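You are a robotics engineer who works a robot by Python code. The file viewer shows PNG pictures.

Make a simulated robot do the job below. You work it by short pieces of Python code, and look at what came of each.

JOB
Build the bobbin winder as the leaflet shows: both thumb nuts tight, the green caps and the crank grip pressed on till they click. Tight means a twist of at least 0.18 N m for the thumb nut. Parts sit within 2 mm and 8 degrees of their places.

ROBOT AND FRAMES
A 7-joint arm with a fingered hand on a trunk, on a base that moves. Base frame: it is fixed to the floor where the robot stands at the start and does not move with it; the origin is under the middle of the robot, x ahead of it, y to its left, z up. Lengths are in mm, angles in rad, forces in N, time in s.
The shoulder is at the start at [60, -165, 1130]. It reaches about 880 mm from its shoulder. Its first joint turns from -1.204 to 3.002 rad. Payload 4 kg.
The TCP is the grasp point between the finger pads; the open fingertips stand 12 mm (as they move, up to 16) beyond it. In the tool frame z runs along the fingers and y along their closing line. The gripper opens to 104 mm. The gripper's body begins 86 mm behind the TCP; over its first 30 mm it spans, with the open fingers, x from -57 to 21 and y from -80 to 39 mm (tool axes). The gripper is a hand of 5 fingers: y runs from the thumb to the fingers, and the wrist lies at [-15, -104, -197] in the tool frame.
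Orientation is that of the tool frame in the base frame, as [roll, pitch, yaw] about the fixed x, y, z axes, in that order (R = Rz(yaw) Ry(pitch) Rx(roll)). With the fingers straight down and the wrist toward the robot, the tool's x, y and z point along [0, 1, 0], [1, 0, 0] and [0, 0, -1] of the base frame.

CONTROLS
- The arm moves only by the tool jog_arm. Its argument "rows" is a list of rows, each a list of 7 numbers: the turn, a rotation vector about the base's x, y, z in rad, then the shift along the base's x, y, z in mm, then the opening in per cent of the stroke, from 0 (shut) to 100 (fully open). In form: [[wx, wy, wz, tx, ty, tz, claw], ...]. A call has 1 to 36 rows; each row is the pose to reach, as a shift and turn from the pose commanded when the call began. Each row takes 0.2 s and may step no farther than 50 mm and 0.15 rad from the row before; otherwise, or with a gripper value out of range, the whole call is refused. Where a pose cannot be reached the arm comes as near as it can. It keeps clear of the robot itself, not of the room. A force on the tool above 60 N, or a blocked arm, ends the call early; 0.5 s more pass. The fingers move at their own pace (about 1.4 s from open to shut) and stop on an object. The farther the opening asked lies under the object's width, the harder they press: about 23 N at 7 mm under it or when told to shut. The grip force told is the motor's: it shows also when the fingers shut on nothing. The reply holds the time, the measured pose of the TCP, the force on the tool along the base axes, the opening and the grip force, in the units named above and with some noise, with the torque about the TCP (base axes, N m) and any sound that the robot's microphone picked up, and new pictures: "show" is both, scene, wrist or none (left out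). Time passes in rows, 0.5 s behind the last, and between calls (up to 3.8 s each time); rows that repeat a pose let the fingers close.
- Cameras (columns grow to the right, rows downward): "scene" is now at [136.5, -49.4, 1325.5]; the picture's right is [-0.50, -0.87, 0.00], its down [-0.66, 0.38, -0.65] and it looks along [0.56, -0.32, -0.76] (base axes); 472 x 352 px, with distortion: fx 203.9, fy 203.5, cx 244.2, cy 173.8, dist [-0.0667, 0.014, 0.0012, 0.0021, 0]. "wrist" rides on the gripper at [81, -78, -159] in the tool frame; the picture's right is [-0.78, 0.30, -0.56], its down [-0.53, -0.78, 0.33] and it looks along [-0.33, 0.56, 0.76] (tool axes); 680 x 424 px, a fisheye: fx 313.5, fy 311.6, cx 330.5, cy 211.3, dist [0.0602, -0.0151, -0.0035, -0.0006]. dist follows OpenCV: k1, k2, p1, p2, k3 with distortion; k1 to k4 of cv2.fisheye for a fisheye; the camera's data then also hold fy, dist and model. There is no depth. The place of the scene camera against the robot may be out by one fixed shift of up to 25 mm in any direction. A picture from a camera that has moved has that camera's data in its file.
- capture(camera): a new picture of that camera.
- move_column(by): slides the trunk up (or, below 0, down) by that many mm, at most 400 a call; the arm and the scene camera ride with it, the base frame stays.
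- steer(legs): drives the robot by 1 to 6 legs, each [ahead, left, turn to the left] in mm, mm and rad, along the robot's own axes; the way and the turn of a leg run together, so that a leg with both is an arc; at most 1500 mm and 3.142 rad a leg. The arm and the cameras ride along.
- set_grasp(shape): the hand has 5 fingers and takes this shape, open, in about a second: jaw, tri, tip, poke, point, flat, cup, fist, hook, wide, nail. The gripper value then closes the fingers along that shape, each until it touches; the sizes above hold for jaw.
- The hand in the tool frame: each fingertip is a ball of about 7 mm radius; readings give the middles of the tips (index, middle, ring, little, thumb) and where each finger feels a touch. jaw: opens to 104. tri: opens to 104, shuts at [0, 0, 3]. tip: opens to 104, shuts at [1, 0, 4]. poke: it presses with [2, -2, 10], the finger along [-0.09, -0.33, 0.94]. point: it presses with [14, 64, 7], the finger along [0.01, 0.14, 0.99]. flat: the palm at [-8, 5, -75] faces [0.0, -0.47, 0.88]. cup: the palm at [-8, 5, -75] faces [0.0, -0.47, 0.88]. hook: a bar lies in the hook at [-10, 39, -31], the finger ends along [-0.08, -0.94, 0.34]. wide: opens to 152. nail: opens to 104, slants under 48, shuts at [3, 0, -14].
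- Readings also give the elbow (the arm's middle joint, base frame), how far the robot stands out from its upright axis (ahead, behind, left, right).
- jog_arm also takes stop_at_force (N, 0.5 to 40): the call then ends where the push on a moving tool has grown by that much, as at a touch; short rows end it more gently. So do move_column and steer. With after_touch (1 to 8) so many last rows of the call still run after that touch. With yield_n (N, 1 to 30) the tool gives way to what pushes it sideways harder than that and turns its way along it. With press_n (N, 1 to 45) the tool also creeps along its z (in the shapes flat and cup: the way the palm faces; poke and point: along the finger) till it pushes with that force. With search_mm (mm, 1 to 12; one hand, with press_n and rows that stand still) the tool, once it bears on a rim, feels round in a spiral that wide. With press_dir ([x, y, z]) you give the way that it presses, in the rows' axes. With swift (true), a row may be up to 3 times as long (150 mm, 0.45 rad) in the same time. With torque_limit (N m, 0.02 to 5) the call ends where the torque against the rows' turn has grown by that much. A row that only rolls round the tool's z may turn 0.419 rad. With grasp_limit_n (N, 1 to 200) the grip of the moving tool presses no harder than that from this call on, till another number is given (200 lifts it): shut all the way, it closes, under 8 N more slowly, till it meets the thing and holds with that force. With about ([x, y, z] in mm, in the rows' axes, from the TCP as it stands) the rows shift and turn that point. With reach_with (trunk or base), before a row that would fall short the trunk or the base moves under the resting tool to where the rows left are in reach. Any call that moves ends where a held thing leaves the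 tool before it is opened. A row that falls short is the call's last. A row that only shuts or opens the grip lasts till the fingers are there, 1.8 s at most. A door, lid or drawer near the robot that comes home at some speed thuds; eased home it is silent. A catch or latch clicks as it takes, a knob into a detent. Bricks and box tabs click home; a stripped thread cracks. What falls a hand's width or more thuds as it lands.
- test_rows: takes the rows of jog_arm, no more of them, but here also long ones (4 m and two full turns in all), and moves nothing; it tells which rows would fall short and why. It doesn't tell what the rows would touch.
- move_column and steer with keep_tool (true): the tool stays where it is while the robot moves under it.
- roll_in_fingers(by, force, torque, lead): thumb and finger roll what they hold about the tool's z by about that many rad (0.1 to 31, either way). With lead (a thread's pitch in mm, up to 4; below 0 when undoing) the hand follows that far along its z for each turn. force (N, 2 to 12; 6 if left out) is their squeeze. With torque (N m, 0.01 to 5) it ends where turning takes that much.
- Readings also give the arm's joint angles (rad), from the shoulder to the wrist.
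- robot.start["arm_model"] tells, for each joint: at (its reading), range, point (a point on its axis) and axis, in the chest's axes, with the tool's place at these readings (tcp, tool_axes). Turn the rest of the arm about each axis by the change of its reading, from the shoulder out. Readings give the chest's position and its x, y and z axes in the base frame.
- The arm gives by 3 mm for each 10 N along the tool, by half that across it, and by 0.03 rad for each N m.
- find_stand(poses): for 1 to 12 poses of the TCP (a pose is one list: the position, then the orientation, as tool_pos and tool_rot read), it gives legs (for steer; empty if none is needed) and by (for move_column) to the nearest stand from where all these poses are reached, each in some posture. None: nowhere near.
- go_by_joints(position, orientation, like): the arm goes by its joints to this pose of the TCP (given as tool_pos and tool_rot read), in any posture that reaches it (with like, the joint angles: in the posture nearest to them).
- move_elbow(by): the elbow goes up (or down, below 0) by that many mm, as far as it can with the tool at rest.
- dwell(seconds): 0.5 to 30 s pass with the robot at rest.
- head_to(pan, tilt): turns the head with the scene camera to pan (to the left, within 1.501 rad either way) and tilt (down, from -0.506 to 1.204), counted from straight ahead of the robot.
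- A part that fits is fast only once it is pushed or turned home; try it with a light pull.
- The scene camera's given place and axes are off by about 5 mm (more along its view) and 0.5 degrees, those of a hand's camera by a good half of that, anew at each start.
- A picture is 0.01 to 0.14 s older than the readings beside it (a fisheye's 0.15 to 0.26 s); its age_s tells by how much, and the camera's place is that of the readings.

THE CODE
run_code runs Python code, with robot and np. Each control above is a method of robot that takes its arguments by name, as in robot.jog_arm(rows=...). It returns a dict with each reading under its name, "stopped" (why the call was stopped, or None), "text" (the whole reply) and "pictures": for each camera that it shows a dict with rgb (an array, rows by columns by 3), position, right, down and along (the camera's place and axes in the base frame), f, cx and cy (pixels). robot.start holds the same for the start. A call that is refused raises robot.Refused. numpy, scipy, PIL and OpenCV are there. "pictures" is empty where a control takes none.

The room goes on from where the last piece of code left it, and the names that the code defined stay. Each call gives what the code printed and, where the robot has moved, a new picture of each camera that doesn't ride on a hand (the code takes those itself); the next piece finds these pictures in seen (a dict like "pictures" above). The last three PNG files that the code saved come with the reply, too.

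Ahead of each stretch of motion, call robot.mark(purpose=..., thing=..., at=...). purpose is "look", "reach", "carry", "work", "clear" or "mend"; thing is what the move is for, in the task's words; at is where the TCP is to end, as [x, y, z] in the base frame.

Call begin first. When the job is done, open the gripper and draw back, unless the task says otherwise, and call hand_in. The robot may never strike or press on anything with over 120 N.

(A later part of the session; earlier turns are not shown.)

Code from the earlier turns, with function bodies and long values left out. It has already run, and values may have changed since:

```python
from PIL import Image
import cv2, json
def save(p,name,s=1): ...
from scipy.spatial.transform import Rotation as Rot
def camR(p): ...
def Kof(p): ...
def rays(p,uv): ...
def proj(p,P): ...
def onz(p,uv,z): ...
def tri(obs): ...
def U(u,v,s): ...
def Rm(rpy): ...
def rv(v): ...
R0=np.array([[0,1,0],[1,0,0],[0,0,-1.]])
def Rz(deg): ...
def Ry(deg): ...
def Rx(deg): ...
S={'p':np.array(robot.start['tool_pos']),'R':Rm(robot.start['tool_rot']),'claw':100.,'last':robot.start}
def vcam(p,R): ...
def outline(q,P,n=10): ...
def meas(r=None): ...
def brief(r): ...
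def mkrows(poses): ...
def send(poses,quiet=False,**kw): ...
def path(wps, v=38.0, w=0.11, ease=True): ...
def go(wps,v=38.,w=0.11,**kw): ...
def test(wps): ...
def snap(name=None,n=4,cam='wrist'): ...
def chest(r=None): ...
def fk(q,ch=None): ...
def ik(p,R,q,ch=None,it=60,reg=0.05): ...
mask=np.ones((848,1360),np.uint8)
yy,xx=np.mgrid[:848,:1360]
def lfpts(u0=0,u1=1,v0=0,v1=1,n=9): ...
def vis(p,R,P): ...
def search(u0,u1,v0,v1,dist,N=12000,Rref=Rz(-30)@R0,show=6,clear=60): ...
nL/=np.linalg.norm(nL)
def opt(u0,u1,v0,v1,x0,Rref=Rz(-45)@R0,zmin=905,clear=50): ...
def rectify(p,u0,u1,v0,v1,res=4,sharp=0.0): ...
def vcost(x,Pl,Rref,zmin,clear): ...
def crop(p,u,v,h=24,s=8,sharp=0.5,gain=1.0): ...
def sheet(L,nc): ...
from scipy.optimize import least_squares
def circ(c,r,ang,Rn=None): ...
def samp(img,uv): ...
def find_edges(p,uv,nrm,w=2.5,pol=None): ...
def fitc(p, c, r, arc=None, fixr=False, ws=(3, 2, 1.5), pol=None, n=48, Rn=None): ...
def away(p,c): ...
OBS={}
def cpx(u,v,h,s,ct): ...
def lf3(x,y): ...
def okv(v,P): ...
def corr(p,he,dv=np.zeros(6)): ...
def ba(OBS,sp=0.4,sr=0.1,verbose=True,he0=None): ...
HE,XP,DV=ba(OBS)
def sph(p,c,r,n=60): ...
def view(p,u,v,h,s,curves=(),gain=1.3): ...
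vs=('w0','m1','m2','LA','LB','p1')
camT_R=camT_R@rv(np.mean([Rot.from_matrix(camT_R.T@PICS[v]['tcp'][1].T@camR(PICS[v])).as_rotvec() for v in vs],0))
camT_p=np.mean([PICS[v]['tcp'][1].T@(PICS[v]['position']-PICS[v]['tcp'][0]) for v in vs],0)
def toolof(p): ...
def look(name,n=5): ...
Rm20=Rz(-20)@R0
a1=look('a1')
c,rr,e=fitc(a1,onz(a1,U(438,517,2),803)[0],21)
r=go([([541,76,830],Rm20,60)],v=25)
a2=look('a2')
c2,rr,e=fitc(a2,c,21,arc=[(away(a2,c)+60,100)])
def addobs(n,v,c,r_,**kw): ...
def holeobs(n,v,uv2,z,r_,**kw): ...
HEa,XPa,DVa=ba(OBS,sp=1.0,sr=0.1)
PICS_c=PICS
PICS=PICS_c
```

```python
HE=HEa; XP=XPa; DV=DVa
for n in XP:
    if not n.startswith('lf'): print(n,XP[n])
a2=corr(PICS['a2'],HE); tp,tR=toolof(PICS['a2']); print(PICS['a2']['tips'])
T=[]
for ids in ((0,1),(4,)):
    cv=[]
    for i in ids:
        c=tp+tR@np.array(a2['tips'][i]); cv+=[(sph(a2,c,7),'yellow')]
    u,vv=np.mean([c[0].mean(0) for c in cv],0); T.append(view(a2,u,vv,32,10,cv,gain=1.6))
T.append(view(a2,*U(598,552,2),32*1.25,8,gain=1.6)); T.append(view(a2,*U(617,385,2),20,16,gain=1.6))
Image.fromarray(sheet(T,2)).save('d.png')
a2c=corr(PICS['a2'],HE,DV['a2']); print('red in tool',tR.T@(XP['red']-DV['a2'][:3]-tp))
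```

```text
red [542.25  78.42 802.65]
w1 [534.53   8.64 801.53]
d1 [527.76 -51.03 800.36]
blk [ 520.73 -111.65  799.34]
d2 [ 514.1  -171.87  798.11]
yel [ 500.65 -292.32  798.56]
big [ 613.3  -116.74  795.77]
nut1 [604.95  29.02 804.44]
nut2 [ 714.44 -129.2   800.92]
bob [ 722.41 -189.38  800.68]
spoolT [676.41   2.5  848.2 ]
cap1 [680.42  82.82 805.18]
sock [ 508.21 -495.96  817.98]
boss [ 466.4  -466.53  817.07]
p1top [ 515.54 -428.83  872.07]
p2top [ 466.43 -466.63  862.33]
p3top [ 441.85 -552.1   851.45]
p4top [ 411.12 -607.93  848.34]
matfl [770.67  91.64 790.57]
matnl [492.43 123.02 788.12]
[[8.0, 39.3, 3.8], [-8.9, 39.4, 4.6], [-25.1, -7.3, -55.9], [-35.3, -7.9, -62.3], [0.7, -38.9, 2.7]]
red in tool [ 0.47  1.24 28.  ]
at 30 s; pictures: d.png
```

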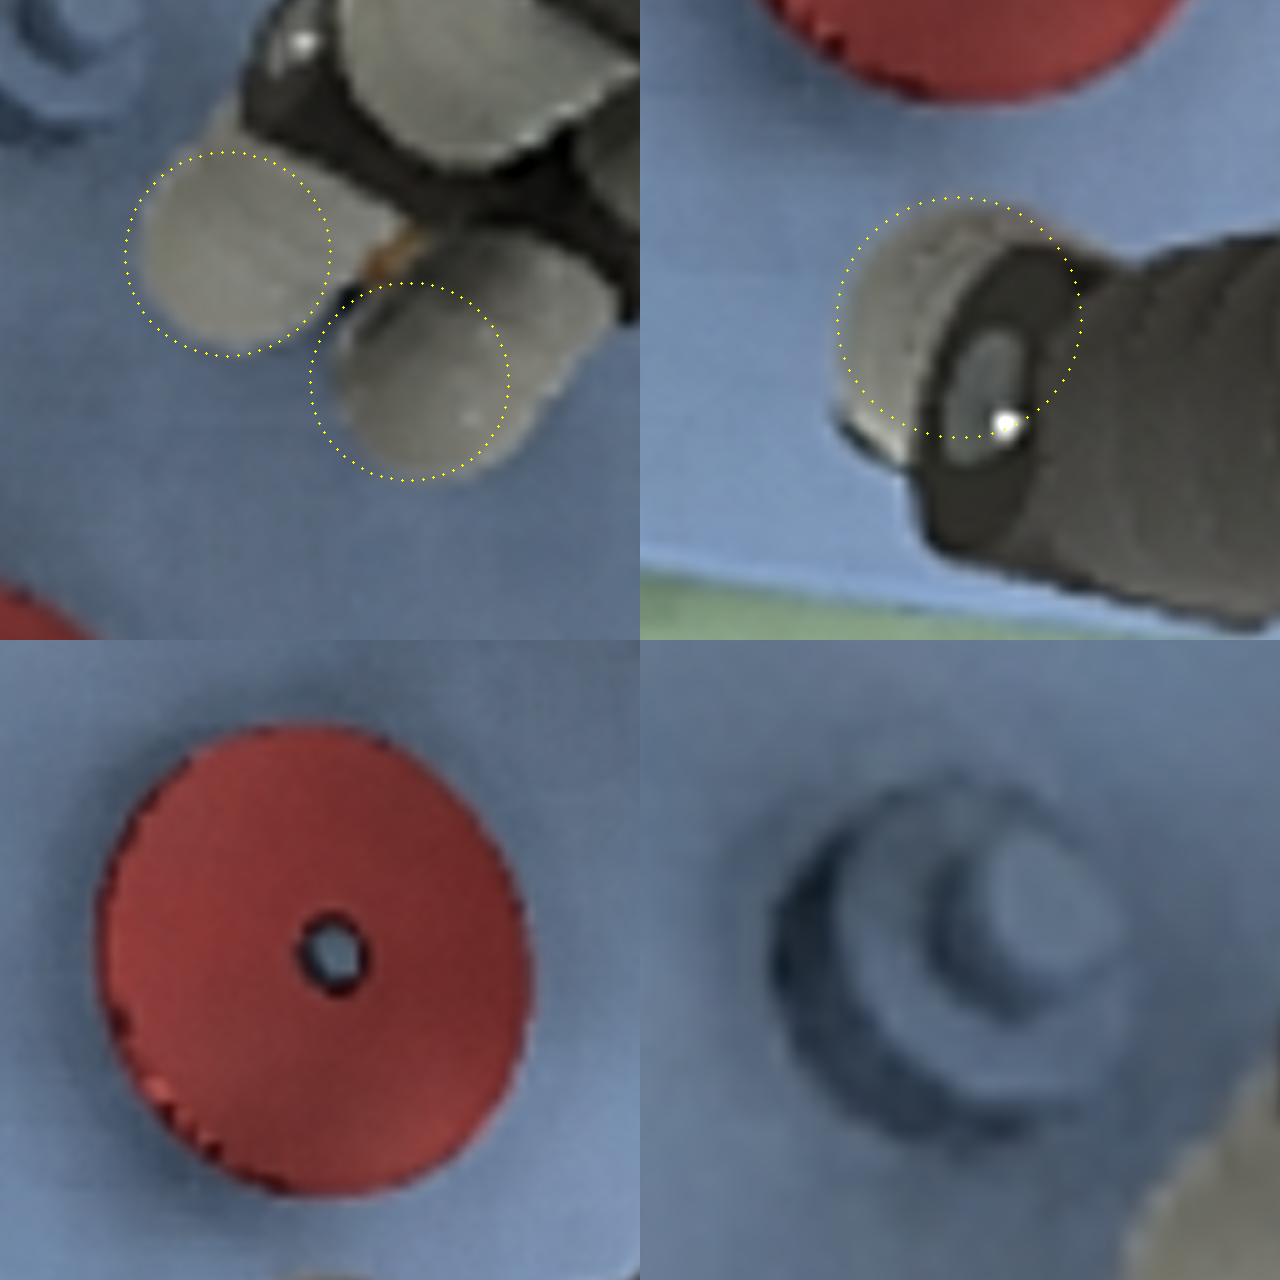

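```python
def fitball(p,c,r,mid,half):
    uv0=proj(p,c)[0]; o=sph(p,c,r,200); A=np.cov((o-uv0).T)*2; w_,V=np.linalg.eigh(A); Sq=V@np.diag(np.sqrt(w_))@V.T/r
    ang=np.radians(np.linspace(mid-half,mid+half,30)); dirs=np.c_[np.cos(ang),np.sin(ang)]; x=np.r_[uv0,6.5]
    for w in (3,2,1.5):
        uv=x[:2]+x[2]*dirs@Sq; e,b=find_edges(p,uv,dirs,w)
        s=least_squares(lambda x:np.r_[((x[:2]+x[2]*dirs@Sq-e)*dirs).sum(1),(x[2]-r)*3],x,loss='cauchy',f_scale=0.3); x=s.x
    return x[:2],x[2],uv0,x[:2]+x[2]*dirs@Sq
TIPOBS=[];T=[]
for v,i,mid,half,r_ in (('a1',0,150,70,6.4),('a1',1,110,70,6.4),('a1',4,225,55,6.8),('a2',0,140,80,6.4),('a2',1,110,70,6.4),('a2',4,225,55,6.8),('m2',1,120,55,6.4),('m2',4,210,45,6.8)):
    p=corr(PICS[v],HE); tp,tR=toolof(PICS[v]); c=tp+tR@np.array(p['tips'][i])
    uv,rr,uv0,pts=fitball(p,c,r_,mid,half); print(v,i,uv-uv0,round(rr,2)); T.append(view(p,*uv,16,10,[(pts,'red')],gain=1.6))
    TIPOBS.append((v,np.array(p['tips'][i]),uv))
Image.fromarray(sheet(T,4)).save('d.png')
```

```text
a1 0 [1.97 1.1 ] 6.46
a1 1 [ 2.09 -0.83] 6.34
a1 4 [1.59 2.54] 7.75
a2 0 [ 1.3 -1.1] 7.18
a2 1 [ 3.07 -0.93] 7.51
a2 4 [1.97 2.81] 8.09
m2 1 [ 1.86 -1.96] 6.44
m2 4 [-0.77  1.42] 6.83
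at 30 s; pictures: d.png
```

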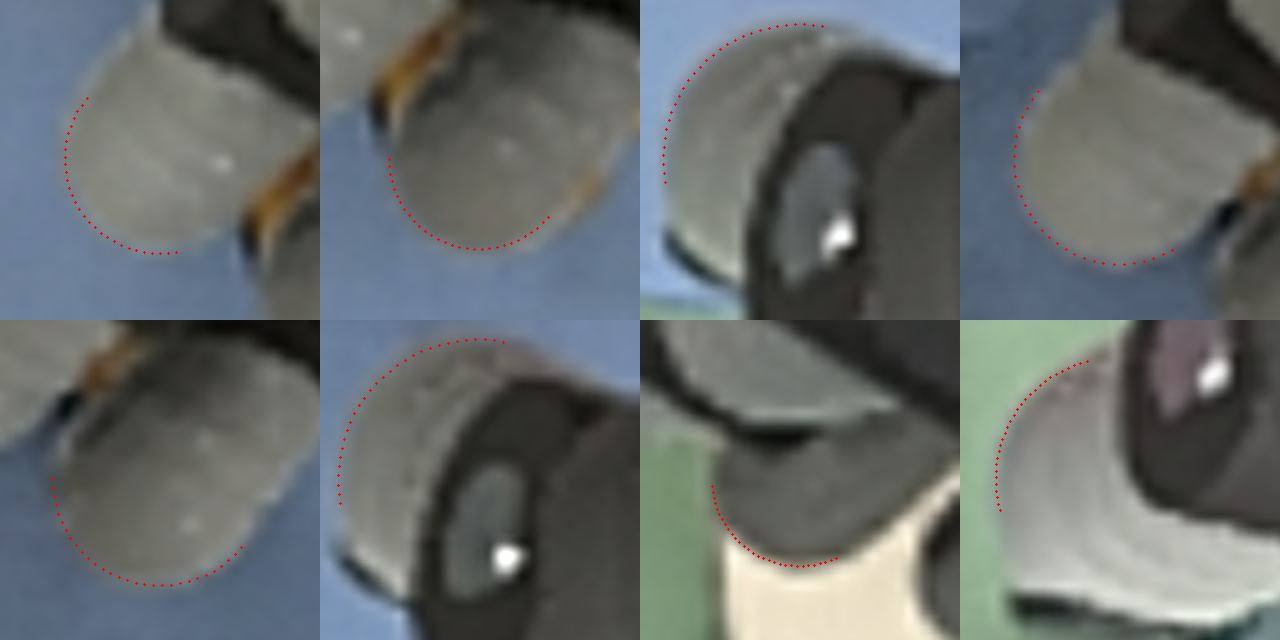

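```python
def rel(d,R=None,claw=None): return (S['p']+np.array(d,float),S['R'] if R is None else R,S['claw'] if claw is None else claw)
d=tR@np.array([1,1,26.])
r=go([rel(d,claw=53)],v=9)
print(r['fingertips'])
a3=look('a3'); save(a3,'w.png',2)
holeobs('red','a3',proj(a3,XP['red'])[0]*2+.5,802.6,3.5,pol=(1,0,0))
holeobs('spoolT','a3',proj(a3,XP['spoolT'])[0]*2+.5,848.2,3.2,pol=(1,1,1))
```

```text
t=31.3 pos=[541.3  79.1 804.8] cmd-err=[-1.06  2.53  0.8 ] rotErr=[-0.17  0.03  0.13] F=[-0.8, -0.8, 0.4] T=[-0.03, 0.04, 0.01] gap=54.0 gf=0.0 stop=None | joints allow a turn about the tool's z of: [4.712, -1.396]
[[8.6, 33.9, 4.0], [-8.4, 34.9, 4.1], [-25.1, -7.3, -55.9], [-35.3, -7.9, -62.3], [-0.3, -34.8, 2.7]]
a3 tool by cam [541.09  77.66 804.25] minus reading [-0.21 -1.44 -0.55] minus cmd [-1.27  1.09  0.24] rot [-0.3  -0.08  0.  ]
red a3 [540.73  76.67 802.6 ] 3.55 0.07
spoolT a3 [673.85   1.89 848.2 ] 3.19 0.09
at 31 s; pictures: scene, w.png
```

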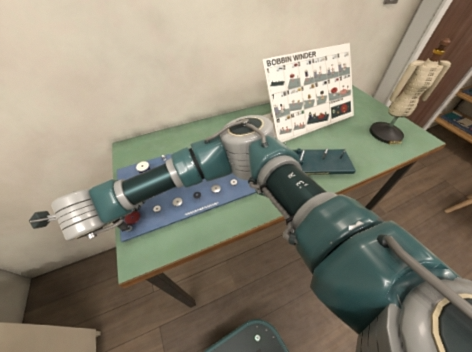

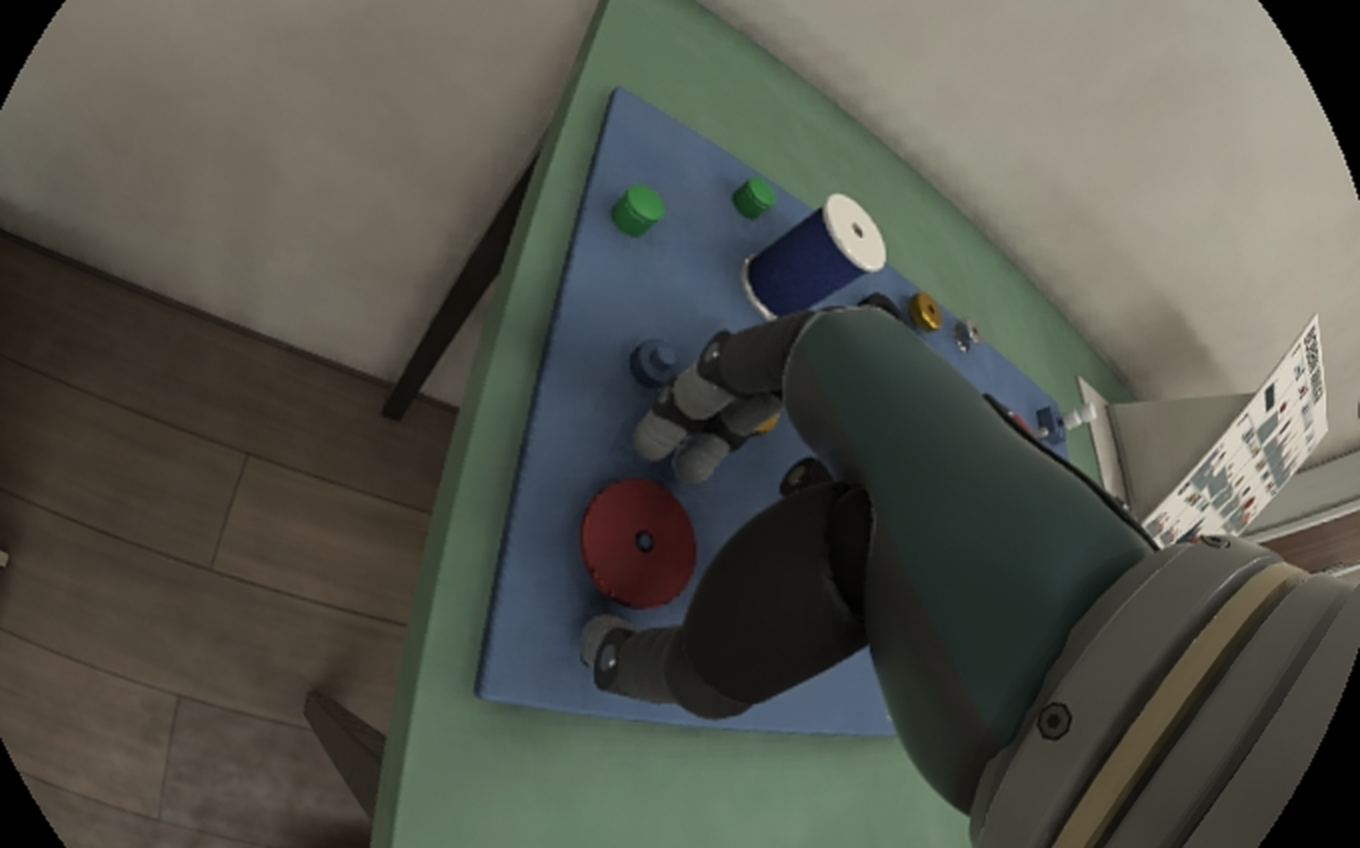

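```python
r=send([rel([0,0,0],claw=25.)],grasp_limit_n=8)
print(r['text'])
a4=look('a4'); 
Image.fromarray(np.hstack([view(a3,322,270,60,6),view(a4,322,270,60,6)])).save('d.png')
```

```text
t=32.4 pos=[541.   79.7 805.2] cmd-err=[-1.36  3.13  1.2 ] rotErr=[-0.21 -0.08  0.13] F=[0.2, -0.8, 1.6] T=[0.03, 0.05, -0.02] gap=34.9 gf=7.1 stop=None | mean force: [0.19, -0.03, 0.28] | touch: [[5.4, 19.3, 4.1], [-8.2, 19.1, 4.0], -, -, [-0.3, -19.0, 6.4]] | joints allow a turn about the tool's z of: [4.712, -1.396]
time: 32.4
tool_pos: [541.0, 79.7, 805.2]
tool_rot: [3.139, 0.003, 1.224]
force: [0.2, -0.8, 1.6]
mean force: [0.19, -0.03, 0.28]
torque: [0.03, 0.05, -0.02]
finger_gap: 34.9
gripper_force: 7.1
shape: tri
fingertips: [[8.4, 23.0, 3.2], [-9.2, 24.8, 2.6], [-25.5, -7.1, -59.7], [-35.4, -7.7, -66.1], [-0.1, -23.1, 3.1]]
touch: [[5.4, 19.3, 4.1], [-8.2, 19.1, 4.0], -, -, [-0.3, -19.0, 6.4]]
joint angles: [1.346, 0.195, -1.676, 1.653, -2.433, 1.628, -1.288]
elbow: [387.1, -209.6, 1047.9]
joints allow a turn about the tool's z of: [4.712, -1.396]
trunk travel left (down, up): [-620.0, 290.0]
robot x, y, heading: [0.6, -0.4, -0.003]
stands out: [600.0, 240.0, 240.0, 270.0]
chest position: [3.7, -1.4, 1125.8]
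chest axes: [[1.0, 0.0, -0.0028], [0.0, 1.0, 0.001], [0.0028, -0.001, 1.0]]
head pan, tilt: [-0.522, 0.867]
a4 tool by cam [542.68  78.44 805.39] minus reading [ 1.68 -1.26  0.19] minus cmd [0.32 1.86 1.39] rot [-0.21 -0.1   0.02]
at 32 s; pictures: scene, d.png
```

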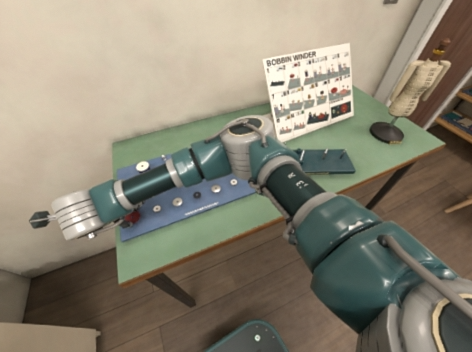

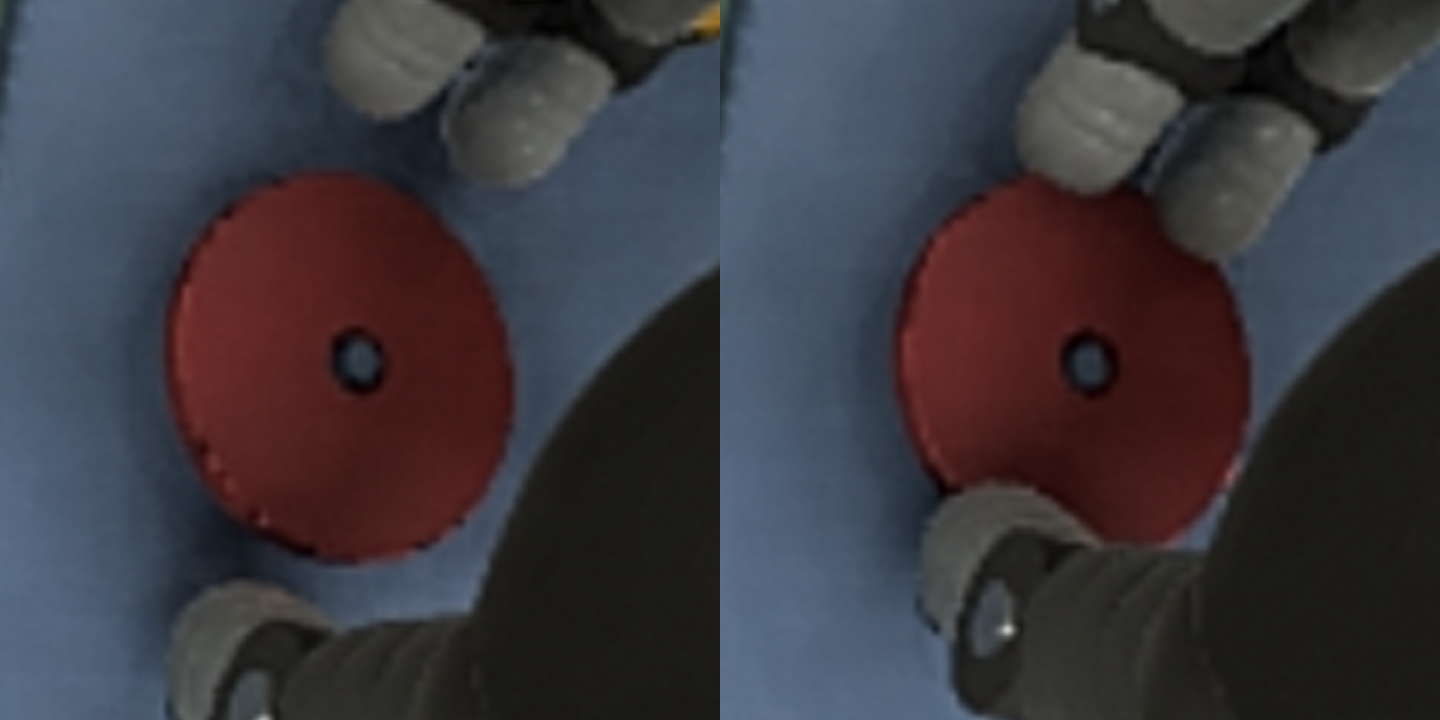

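```python
def lk(pa,pb,uv,h=10):
    g=lambda p: cv2.cvtColor(p['rgb'],cv2.COLOR_RGB2GRAY)
    q,st,er=cv2.calcOpticalFlowPyrLK(g(pa),g(pb),np.array(uv,np.float32).reshape(-1,1,2),None,winSize=(2*h+1,2*h+1),maxLevel=2,criteria=(3,50,0.001)); return q.reshape(-1,2)
Pw=np.array([XP[n] for n in ('spoolT','cap1','matfl','matnl','nut2','lfTL')])
uv=proj(a3,Pw); print(lk(a3,a4,uv)-uv); print('by cam',proj(a4,Pw)-uv)
def rd(p):
    q=dict(p); q['position']=p['tcp'][0]+p['tcp'][1]@camT_p; q['right'],q['down'],q['along']=(p['tcp'][1]@camT_R).T; return q
print('by reading',proj(rd(PICS['a4']),Pw)-proj(rd(PICS['a3']),Pw))
for i in range(3):
    c=robot.capture(camera='wrist')['pictures']['wrist']; print(c['position'],c['age_s'])
```

```text
[[ 1.13 -0.11]
 [ 0.78 -0.13]
 [ 0.52 -0.05]
 [ 0.78  0.81]
 [ 0.85  0.23]
 [ 0.5   0.24]]
by cam [[-0.07  2.37]
 [-0.01  2.6 ]
 [ 0.    2.09]
 [ 0.54  2.75]
 [ 0.07  1.59]
 [ 0.21  0.9 ]]
by reading [[-0.22  0.4 ]
 [ 0.17  0.49]
 [ 0.08  0.65]
 [ 0.86 -0.42]
 [-0.33  0.27]
 [-0.63  0.03]]
[496.5 182.3 964. ] 0.201
[496.5 182.3 964. ] 0.201
[496.5 182.3 964. ] 0.201
at 32 s; pictures: none, as the robot has not moved
```

```python
def look(name,n=5):
    p=snap(name,n); tc,Rc=toolof(p); tp,tR=p['tcp']
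    t=0.35*tc+0.65*tp; R=rv(0.5*Rot.from_matrix(Rc@tR.T).as_rotvec())@tR
    p['raw']=(p['position'].copy(),camR(p)); p['position']=t+R@camT_p; p['right'],p['down'],p['along']=(R@camT_R).T; p['tv']=(t,R); p['touch']=S['last'].get('touch')
    return corr(p,HE)
for v,p in PICS.items():
    if p['model']=='fisheye' and 'raw' not in p:
        tc,Rc=toolof(p); tp,tR=p['tcp']; t=0.35*tc+0.65*tp; R=rv(0.5*Rot.from_matrix(Rc@tR.T).as_rotvec())@tR
        p['raw']=(p['position'].copy(),camR(p)); p['position']=t+R@camT_p; p['right'],p['down'],p['along']=(R@camT_R).T; p['tv']=(t,R)
R60=Rz(-60)@R0
robot.mark(purpose='carry',thing='red felt disc onto the spool pin',at=[516,-429,815])
lift=[rel([0,0,z]) for z in (3,9,20)]
P0=S['p'].copy(); Sp=S['p'].copy()
def chain(pre,wps,v=42,w=0.11):
    p_,R_,c_=S['p'],S['R'],S['claw']; S['p'],S['R'],S['claw']=pre[-1]
    try: L=path(wps,v,w)
    finally: S['p'],S['R'],S['claw']=p_,R_,c_
    return pre+L
poses=chain(lift,[(P0+[-2,-25,70],Rz(-23)@R0,None),([525,-250,915],Rz(-45)@R0,None),([517,-429,922],R60,None)])
r=send(poses); print(r['fingertips'])
b1=look('b1'); save(b1,'w.png',2)
```

```text
t=37.3 pos=[ 514.6 -429.2  922.9] cmd-err=[-2.4 -0.2  0.9] rotErr=[-0.35  0.19  0.08] F=[0.6, 0.0, 0.8] T=[0.01, -0.01, -0.03] gap=28.1 gf=4.6 stop=None | touch: [[6.0, 14.5, 3.6], [-8.4, 16.2, 5.0], -, -, [-5.0, -22.4, 10.9]] | joints allow a turn about the tool's z of: [4.887, -1.047]
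[[8.6, 18.7, 3.7], [-9.4, 20.5, 3.7], [-24.3, -4.1, -64.6], [-36.3, -6.5, -68.7], [-0.3, -22.6, 3.1]]
at 37 s; pictures: scene, w.png
```

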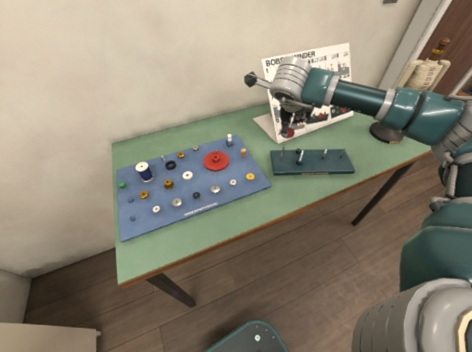

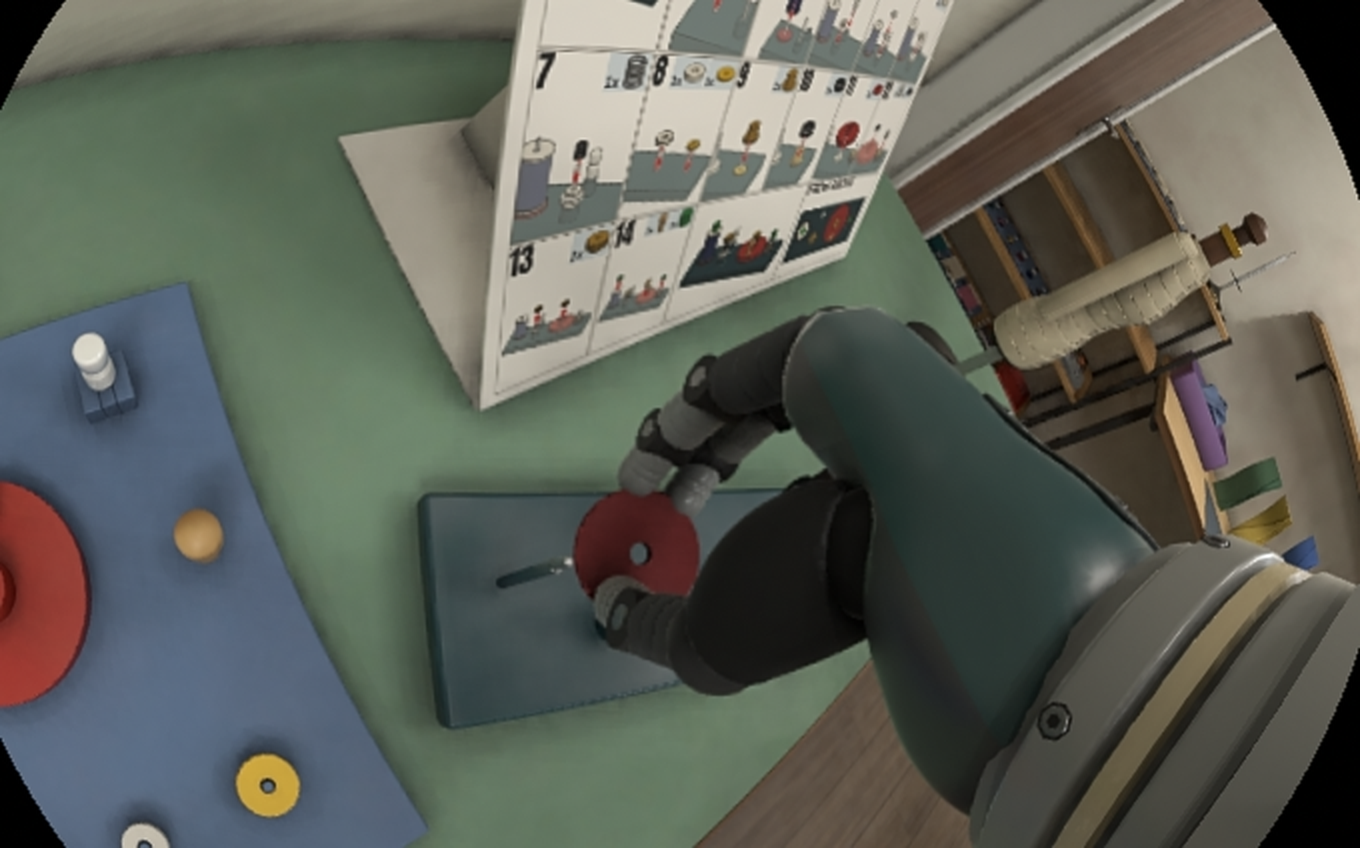

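```python
def tcam(p):
    # the same picture with its camera given in the tool frame
    q=dict(p); q['position']=camT_p+HE[:3]; q['right'],q['down'],q['along']=(camT_R@rv(HE[3:6])).T; return q
Image.fromarray(np.hstack([view(a4,322,275,50,7,gain=1.8),view(b1,322,275,50,7,gain=1.8)])).save('d.png')
print(S['last']['text'])
```

```text
time: 37.3
tool_pos: [514.6, -429.2, 922.9]
tool_rot: [3.138, 0.006, 0.525]
force: [0.6, 0.0, 0.8]
torque: [0.01, -0.01, -0.03]
finger_gap: 28.1
gripper_force: 4.6
shape: tri
fingertips: [[8.6, 18.7, 3.7], [-9.4, 20.5, 3.7], [-24.3, -4.1, -64.6], [-36.3, -6.5, -68.7], [-0.3, -22.6, 3.1]]
touch: [[6.0, 14.5, 3.6], [-8.4, 16.2, 5.0], -, -, [-5.0, -22.4, 10.9]]
joint angles: [1.531, 1.321, -1.536, 1.866, -2.234, 1.585, -1.559]
elbow: [162.5, -491.1, 1124.2]
joints allow a turn about the tool's z of: [4.887, -1.047]
trunk travel left (down, up): [-620.0, 290.0]
robot x, y, heading: [0.6, -0.4, -0.003]
stands out: [556.0, 240.0, 240.0, 560.0]
chest position: [1.7, -3.1, 1126.8]
chest axes: [[1.0, 0.0, -0.0019], [0.0, 1.0, 0.0038], [0.0019, -0.0038, 1.0]]
head pan, tilt: [-0.522, 0.867]
at 37 s; pictures: d.png
```

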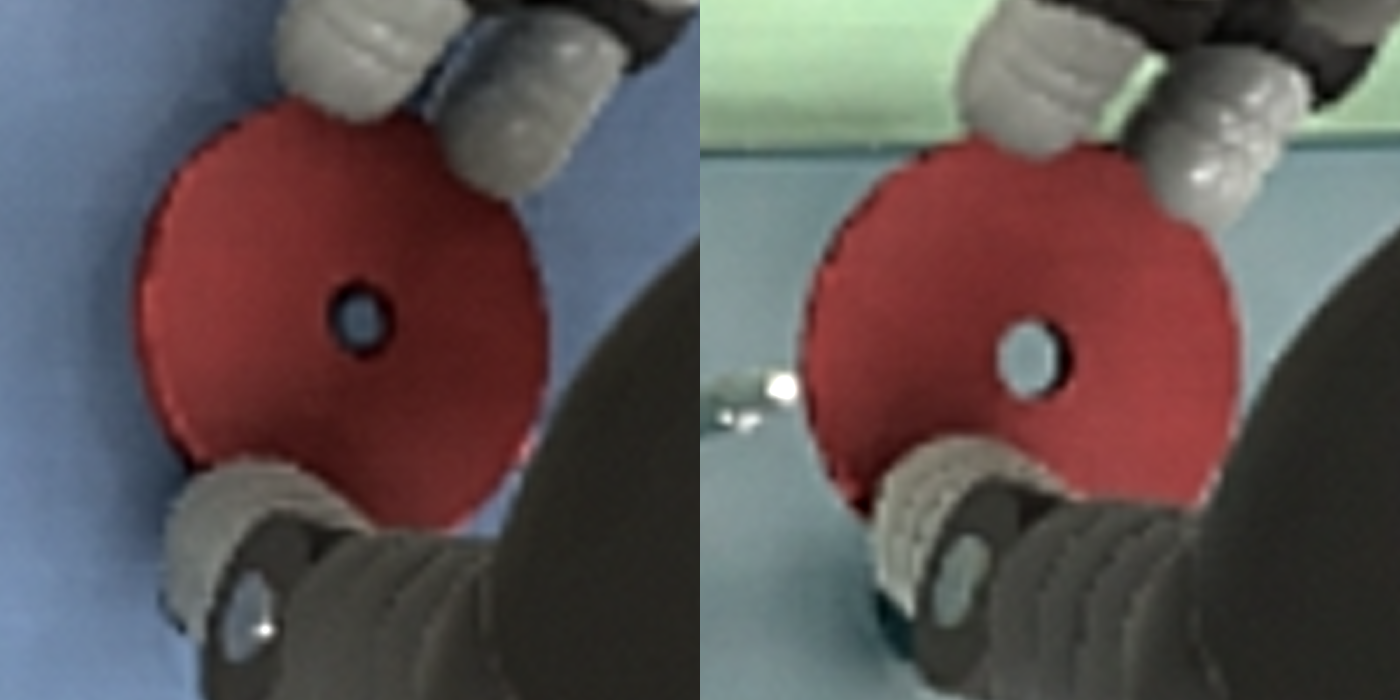

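```python
def edgepts(p,c,r,Rn,ang,w,pol=None):
    uv=proj(p,circ(c,r,ang,Rn)); tg=proj(p,circ(c,r,ang+0.01,Rn))-uv; nr=np.c_[tg[:,1],-tg[:,0]]; nr/=np.linalg.norm(nr,axis=1)[:,None]
    nr*=np.sign(((proj(p,circ(c,r*1.05,ang,Rn))-uv)*nr).sum(1))[:,None]
    e,b=find_edges(p,uv,nr,w,pol); return e,nr,b
def arcs(arc,n=60): return np.concatenate([np.radians(np.linspace(a,b,max(3,int(n*(b-a)/360)))) for a,b in arc])
def fitpart(p,c,circles,tilt=(0,0),free='xyzt',freer=False,prior=None,ws=(3,2,1.5),show=None):
    # circles: list of (dz,r,arcs_deg,pol) in the part's frame (axes of p's frame)
    x=np.r_[c,tilt,[k[1] for k in circles]].astype(float)
    m=np.array([1,1,'z' in free,'t' in free,'t' in free]+[freer]*len(circles),bool)
    def cc(x,j):
        Rn=rv([x[3],x[4],0]); return x[:3]+Rn@[0,0,circles[j][0]],x[5+j],Rn
    for w in ws:
        E=[]
        for j,(dz,r_,arc,pol) in enumerate(circles):
            ang=arcs(arc,max(30,int(r_*5))); e,nr,b=edgepts(p,*cc(x,j),ang,min(w,max(1,r_*0.5)),pol); E.append((ang,e,nr,np.sqrt(np.clip(b/np.median(b),0,1.2))))
        def f(y):
            z=x.copy(); z[m]=y; o=[]
            for j,(ang,e,nr,wt) in enumerate(E):
                c_,r_,Rn=cc(z,j); o.append(((proj(p,circ(c_,r_,ang,Rn))-e)*nr).sum(1)*wt)
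            if prior is not None: o.append(prior(z))
            return np.concatenate(o)
        s=least_squares(f,x[m],loss='cauchy',f_scale=0.3,x_scale='jac'); x[m]=s.x
    cv=[(proj(p,circ(cc(x,j)[0],cc(x,j)[1],E[j][0],cc(x,j)[2])),'yellow') for j in range(len(circles))]
    return x,float(np.median(np.abs(s.fun))),cv
ta=tcam(a3); red=(-1,0.5,0.5)
xa,e,cva=fitpart(ta,[-0.8,0,1.7],[(0,21,[(50,235)],red),(0,3.5,[(0,359)],(1,0,0)),(3,21,[(-85,0)],red)],free='xy',freer=True); print(xa,e)
tb=tcam(b1)
for z0 in (5,8):
  xb,e,cvb=fitpart(tb,[0,-4,z0],[(0,xa[5],[(25,50),(125,205)],red),(0,xa[6],[(0,359)],(1,-.5,-.5)),(3,xa[7],[(-55,10)],red)],tilt=(-0.15,0),ws=(4,3,2,1.5)); print(xb,np.degrees(xb[3:5]),e)
Image.fromarray(np.hstack([view(ta,322,275,44,8,cva,gain=1.8),view(tb,322,275,44,8,cvb,gain=1.8)])).save('d.png')
```

```text
[-1.01 -0.18  1.7   0.    0.   20.47  3.54 20.92] 0.19574627428283947
[-3.04 -2.78  5.31 -0.23 -0.14 20.47  3.54 20.92] [-13.32  -8.02] 0.1556225232940982
[-0.24 -5.13  0.31 -0.17  0.12 20.47  3.54 20.92] [-9.59  6.76] 0.15166159767402293
at 37 s; pictures: d.png
```

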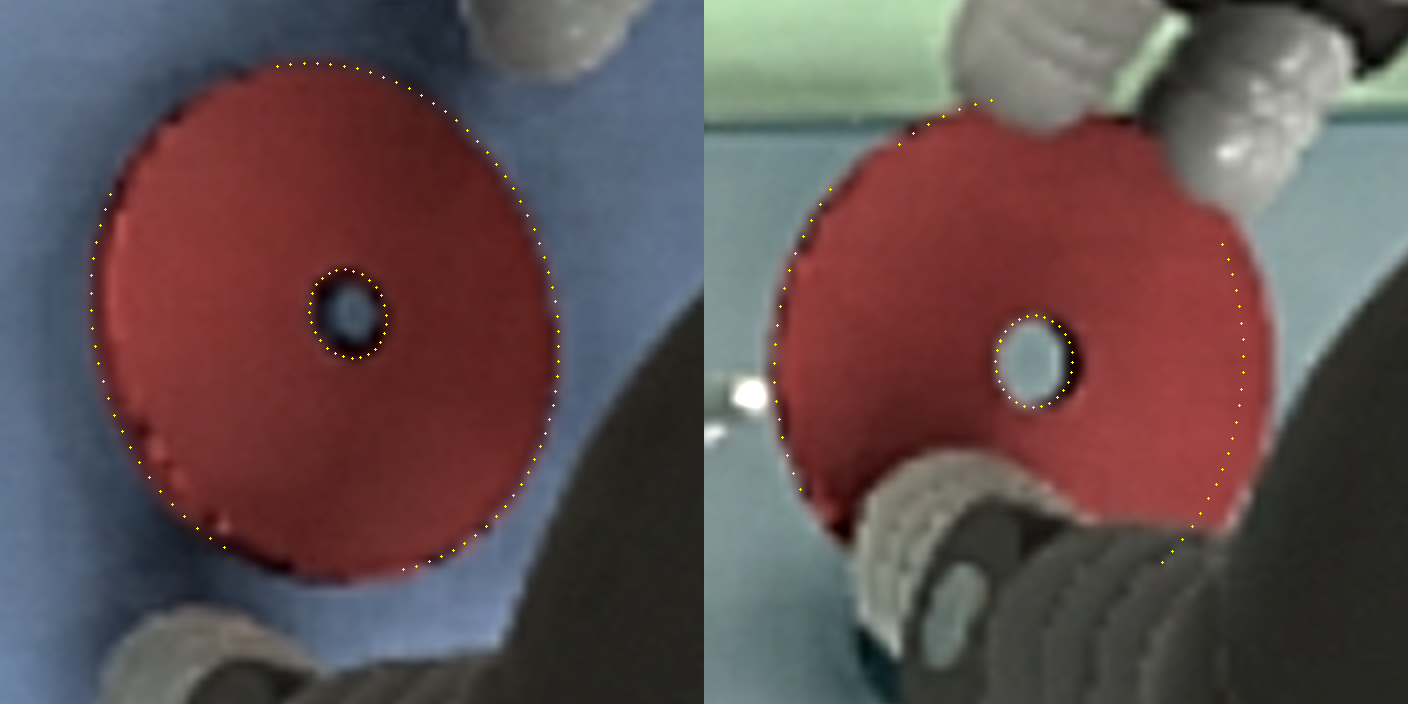

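```python
for z0,t0 in ((5,(-.23,-.14)),(6,(-.2,-.1))):
  xb,e,cvb=fitpart(tb,[-3,-2.8,z0],[(0,20.5,[(40,58),(85,100),(130,215)],(-1,1,1)),(0,3.54,[(0,359)],(1,-.3,-.3)),(3,20.9,[(-45,30)],(0,1,1))],tilt=t0,ws=(2.5,2,1.5)); print(xb,np.degrees(xb[3:5]),e)
Image.fromarray(np.hstack([view(tb,322,275,44,8,cvb,gain=1.8),view(b1,268,288,22,16,gain=1.8)])).save('d.png')
```

```text
[-0.79 -4.85  0.33 -0.25 -0.03 20.5   3.54 20.9 ] [-14.05  -1.44] 0.23439740019719216
[-0.78 -4.85  0.31 -0.24 -0.02 20.5   3.54 20.9 ] [-13.96  -1.42] 0.22376884753525164
at 37 s; pictures: d.png
```

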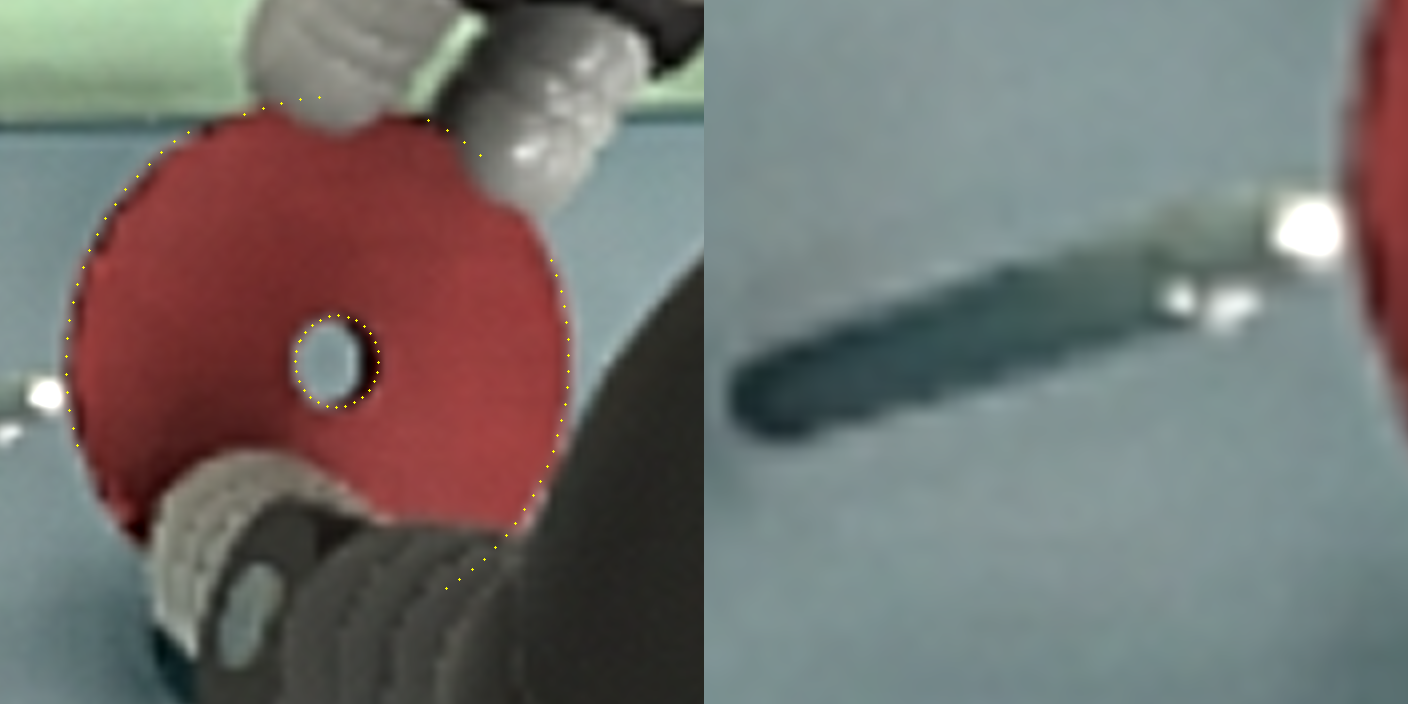

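```python
hmask=np.ones((848,1360),np.uint8)
cv2.fillPoly(hmask,[np.array([(610,480),(640,400),(690,345),(800,300),(875,298),(1165,535),(1360,555),(1360,848),(960,848),(860,665),(720,735),(660,755),(545,765),(545,700),(585,590)])],0)
hmask[np.hypot(xx-662,yy-423)>705]=0
DV={}
def cam(v): return corr(PICS[v],HE,DV.get(v,np.zeros(6)))
def free_(p,X,m=12,M=None):
    M=hmask if M is None else M
    if (np.array(X)-p['position'])@p['along']<20: return False
    u,v=(proj(p,X)[0]*2).astype(int)
    return m<u<1359-m and m<v<847-m and M[v-m:v+m+1,u-m:u+m+1].all()
def gray(p):
    if 'g' not in p: p['g']=cv2.cvtColor(p['avg'],cv2.COLOR_RGB2GRAY)
    return p['g']
for p in PICS.values(): gray(p)
def match(pr,uvr,pn,X,nrm,hp=7,sr=7):
    nrm=np.array(nrm,float); d=rays(pr,uvr)[0]; X=pr['position']+d*((X-pr['position'])@nrm)/(d@nrm)
    # patch in the new picture's pixels, carried over the plane into the reference picture
    u0=proj(pn,X)[0]; g=np.arange(-hp,hp+.01,.5); G=np.stack(np.meshgrid(g,g),-1)
    dd=rays(pn,(u0+G).reshape(-1,2)); P=pn['position']+dd*(((X-pn['position'])@nrm)/(dd@nrm))[:,None]
    t=samp(pr['g'],proj(pr,P).reshape(G.shape))
    g2=np.arange(-hp-sr,hp+sr+.01,.5); im=samp(pn['g'],u0+np.stack(np.meshgrid(g2,g2),-1))
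    t=cv2.GaussianBlur(t,(0,0),1.2); im=cv2.GaussianBlur(im,(0,0),1.2)
    M=cv2.matchTemplate(im,t,cv2.TM_CCOEFF_NORMED); j,i=np.unravel_index(M.argmax(),M.shape)
    if not(0<i<M.shape[1]-1 and 0<j<M.shape[0]-1): return None,0
    gx=(M[j,i+1]-M[j,i-1])/2; gy=(M[j+1,i]-M[j-1,i])/2
    H=np.array([[M[j,i+1]-2*M[j,i]+M[j,i-1],(M[j+1,i+1]-M[j+1,i-1]-M[j-1,i+1]+M[j-1,i-1])/4],[0,M[j+1,i]-2*M[j,i]+M[j-1,i]]]); H[1,0]=H[0,1]
    ev=np.linalg.eigvalsh(-H)
    if ev[0]<0.12*ev[1] or ev[0]<=0: return None,0
    o=-np.linalg.solve(H,[gx,gy])
    return u0+(np.array([i,j])+o)*.5-sr,M[j,i]
HOLE={'w1':3.3,'d1':3.3,'blk':3.2,'d2':3.3,'w2':3.3,'yel':3.2,'big':5.3,'nut1':3.1,'nut2':3.1,'bob':3.1,'hubT':3.1,'spoolT':3.2,'whl':5.3,'sock':3.1,'red':3.5}
XP['w2']=np.array([507.4,-232,799.5]); XP['hubT']=np.array([606.5,-50,808.]); XP['whl']=onz(cam('m2'),U(297,488,2),812)[0]
GONE={'red':'a4'}
def order(v): return list(PICS).index(v)
def track(v,verbose=True,M=None):
    p=cam(v); k=0; msg=[]
    for n,X in XP.items():
        if n in GONE and order(v)>=order(GONE[n]): continue
        if n in HOLE:
            OBS.setdefault(n,{}).pop(v,None)
            d=X-p['position']; D=np.linalg.norm(d)
            if not free_(p,X,10,M) or -d[2]/D<0.55 or D>480: continue
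            # start from the darkest ring near the prediction
            best=None; ang=np.linspace(0,6.28,24,endpoint=False); r_=HOLE[n]
            ui=proj(p,circ(X,r_*0.8,ang)); uo=proj(p,circ(X,r_+1.3,ang)); g=np.arange(-5,5.1,.5); G=np.stack(np.meshgrid(g,g),-1).reshape(-1,1,2)
            sg=-1 if n=='blk' else 1
            sc=np.median(samp(p['g'],uo+G)-samp(p['g'],ui+G),1)+0.5*np.mean(samp(p['g'],uo+G)-samp(p['g'],ui+G),1)
            c=onz(p,proj(p,X)[0]+G[sc.argmax(),0],X[2])[0]
            c,rr,e=fitc(p,c,r_,ws=(1.2,1,1),pol=(1,1,1),n=30)
            if e<0.17 and abs(rr-r_)<0.55: OBS[n][v]=proj(p,c)[0]; msg.append(n)
        elif n in NRM and v not in OBS[n]:
            if not free_(p,X,18,M): continue
            d=X-p['position']; D=np.linalg.norm(d); d/=D
            if -d@NRM[n]<0.25: continue
            def dd(w):
                e=X-PICS[w]['position']; De=np.linalg.norm(e); return np.linalg.norm(e/De-d)+max(0,np.log(De/D))+0.3*abs(np.log(De/D))
            w=min(OBS[n],key=dd)
            if dd(w)>0.8: continue
            uv,s=match(cam(w),OBS[n][w],p,X,NRM[n])
            if s>0.88: OBS[n][v]=uv; k+=1
    if verbose: print(v,'patches',k,msg)
NRM={n:nL for n in XP if n.startswith('lf') and n!='lfTL'}
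def jac(p,X):
    uv=proj(p,X); JX=np.stack([(proj(p,X+e*0.01)-uv)/0.01 for e in np.eye(3)],-1)
    d=X-p['position']; Sk=np.zeros((len(X),3,3)); Sk[:,0,1]=-d[:,2];Sk[:,0,2]=d[:,1];Sk[:,1,0]=d[:,2];Sk[:,1,2]=-d[:,0];Sk[:,2,0]=-d[:,1];Sk[:,2,1]=d[:,0]
    return uv,JX,JX@Sk
SIG={}
def ba2(sp=0.7,sr=0.12,it=8,verbose=True,fixhe=False,views=None):
    global HE
    names=[n for n in OBS if len(OBS[n])>=2 or (n in XP and len(OBS[n])==1)]; views=views or [v for v in PICS if any(v in OBS[n] for n in names)]
    for n in names:
        if n not in XP: XP[n]=tri([(cam(v),uv) for v,uv in OBS[n].items()])[0]
    nV=len(views); N=6+6*nV+3*len(names)
    for k in range(it):
        H=np.zeros((N,N)); g=np.zeros(N); st={}
        w=np.r_[[1/3.**2]*3,[1/0.005**2]*3]*(1e8 if fixhe else 1); H[range(6),range(6)]+=w; g[:6]-=0 if fixhe else w*HE
        for j,v in enumerate(views):
            dv=DV.setdefault(v,np.zeros(6)); o=6+6*j; w=np.r_[[1/sp**2]*3,[1/np.radians(sr)**2]*3]; H[range(o,o+6),range(o,o+6)]+=w; g[o:o+6]-=w*dv
            ids=[i for i,n in enumerate(names) if v in OBS[n]]
            if not ids: continue
            p=cam(v); uv,JX,JR_=jac(p,np.array([XP[names[i]] for i in ids])); tR=PICS[v]['tcp'][1]; Rc=camR(p); es=[]
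            for a,i in enumerate(ids):
                e=OBS[names[i]][v]-uv[a]; s=SIG.get(names[i],0.2); es.append(np.linalg.norm(e)); wt=1/s**2/(1+(e@e)/(2.5*s)**2*(1 if k>1 else 0.05))
                J=np.c_[-JX[a]@tR,JR_[a]@Rc,-JX[a],JR_[a],JX[a]]; ix=np.r_[0:6,o:o+6,6+6*nV+3*i:9+6*nV+3*i]
                H[np.ix_(ix,ix)]+=wt*J.T@J; g[ix]+=wt*J.T@e
            st[v]=(len(ids),np.median(es),[names[i]+':%.1f'%e for i,e in zip(ids,es) if e>0.6])
        H[range(6+6*nV,N),range(6+6*nV,N)]+=1/30.**2
        dx=np.linalg.solve(H,g); HE=HE+dx[:6]
        for j,v in enumerate(views): DV[v]=DV[v]+dx[6+6*j:12+6*j]
        for i,n in enumerate(names): XP[n]=XP[n]+dx[6+6*nV+3*i:9+6*nV+3*i]
    sd=np.sqrt(np.diag(np.linalg.inv(H)))
    print('HE',HE[:3],np.degrees(HE[3:]),'sd',sd[:3],np.degrees(sd[3:6]))
    if verbose:
        for v in st: print(v,st[v][0],DV[v][:3],np.degrees(DV[v][3:]),'med %.2f'%st[v][1],st[v][2][:6])
for n in ('matfl','matnl','lfTL','p1top','p2top','p3top','p4top'): SIG[n]=0.5
OBS['matfl']['a3']=U(617,86,2); OBS['matnl']['a3']=U(479,696,2); OBS['lfTL']['a3']=U(1318,315,2)
OBS['p1top']['b1']=np.array([268,288])+(np.array([1308-704,230])+.5)/16-22
OBS['matfr']={'m2':U(554,371,2),'b1':U(187,282,2),'p1':U(96,72,2)}; SIG['matfr']=0.5
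OBS['matnr']={'w0':U(793,767,2),'b1':U(429,829,2)}; SIG['matnr']=0.6
OBS['standb']={'m2':U(694,322,2),'b1':U(339,137,2),'a1':U(1004,372,2),'a2':U(1058,384,2),'a3':U(1078,376,2)}; SIG['standb']=0.6
OBS['lfBL']={'LA':U(64,792,2),'b1':U(479,409,2),'p1':U(245,261,2)}; SIG['lfBL']=0.5
for v in ('w0','m1','m2','LA','LB','p1','a1','a2','a3','b1'): track(v,M=mask if order(v)<=order('p1') else None)
ba2()
for n in XP:
    if not(n.startswith('lf') and n[2].isdigit()): print(n,XP[n],list(OBS.get(n,{})))
```

```text
w0 patches 0 []
m1 patches 0 ['red', 'w1', 'd1', 'blk', 'd2', 'big', 'nut1', 'nut2', 'bob', 'spoolT', 'hubT']
m2 patches 8 ['blk', 'd2', 'yel', 'big', 'nut2', 'bob', 'sock', 'w2', 'whl']
LA patches 0 []
LB patches 0 []
p1 patches 0 ['sock']
a1 patches 28 ['red', 'nut1', 'spoolT']
a2 patches 9 []
a3 patches 3 []
b1 patches 73 ['yel']
HE [-1.9   3.02 -1.11] [-0.3   0.04  0.34] sd [0.87 0.83 1.35] [0.1  0.06 0.09]
m1 13 [ 0.34 -0.05 -0.34] [-0.02 -0.01  0.04] med 0.04 []
m2 56 [ 1.    1.77 -0.27] [-0.16  0.02 -0.  ] med 0.07 ['standb:0.6']
LA 86 [-0.55 -0.09 -0.23] [0.12 0.04 0.03] med 0.05 []
LB 65 [0.38 0.34 0.03] [-0.13  0.23  0.36] med 0.04 []
p1 78 [-0.28 -0.62  0.21] [-0.02 -0.04 -0.2 ] med 0.06 ['lfBL:0.7']
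w0 4 [-0.15  0.1  -0.13] [ 0.04  0.04 -0.04] med 0.39 []
a1 35 [-0.78 -1.57 -0.35] [ 0.08  0.04 -0.1 ] med 0.08 ['standb:1.1']
a2 13 [0.47 0.73 0.31] [-0.01 -0.14  0.01] med 0.09 ['matfl:0.6', 'standb:0.8']
a3 7 [-0.06  0.21  0.43] [-0.02 -0.08  0.  ] med 0.08 []
b1 79 [-0.36 -0.81  0.34] [ 0.14 -0.11 -0.16] med 0.07 []
red [542.89  78.34 799.66] ['m1', 'a1']
w1 [535.09   7.93 801.5 ] ['m1']
d1 [528.55 -51.95 800.48] ['m1']
blk [ 521.79 -112.19  798.72] ['m1', 'm2']
d2 [ 515.26 -172.34  799.02] ['m1', 'm2']
yel [ 502.69 -291.34  803.24] ['m2', 'b1']
big [ 614.25 -117.32  795.3 ] ['m1', 'm2']
nut1 [605.93  28.68 801.95] ['m1', 'a1']
nut2 [ 715.21 -129.3   801.13] ['m1', 'm2']
bob [ 723.09 -189.56  800.11] ['m1', 'm2']
spoolT [677.83   2.23 845.8 ] ['m1', 'a1']
cap1 [681.57  82.88 802.62] ['w0', 'm1']
sock [ 509.1  -497.2   815.66] ['m2', 'p1']
boss [ 467.09 -467.57  814.72] ['p1', 'm2']
p1top [ 516.37 -429.58  870.18] ['p1', 'm2', 'b1']
p2top [ 467.26 -467.62  860.23] ['p1', 'm2']
p3top [ 442.48 -553.69  849.23] ['p1', 'm2']
p4top [ 411.5  -610.01  846.04] ['p1', 'm2']
matfl [770.33  91.34 789.64] ['w0', 'm1', 'a1', 'a2', 'a3']
matnl [492.4  123.4  791.95] ['w0', 'a1', 'a2', 'a3']
lfTL [ 741.74 -476.01 1047.84] ['m2', 'a1', 'a2', 'a3']
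w2 [ 508.53 -232.32  799.35] ['m2']
hubT [607.72 -50.76 808.42] ['m1']
whl [ 625.3  -228.46  812.33] ['m2']
matfr [ 720.5  -366.13  790.04] ['m2', 'b1', 'p1']
matnr [ 442.23 -334.53  787.15] ['w0', 'b1']
standb [ 788.55 -481.88  784.58] ['m2', 'b1', 'a1', 'a2', 'a3']
lfBL [ 597.09 -474.79  785.33] ['LA', 'b1', 'p1']
at 37 s; pictures: none, as the robot has not moved
```

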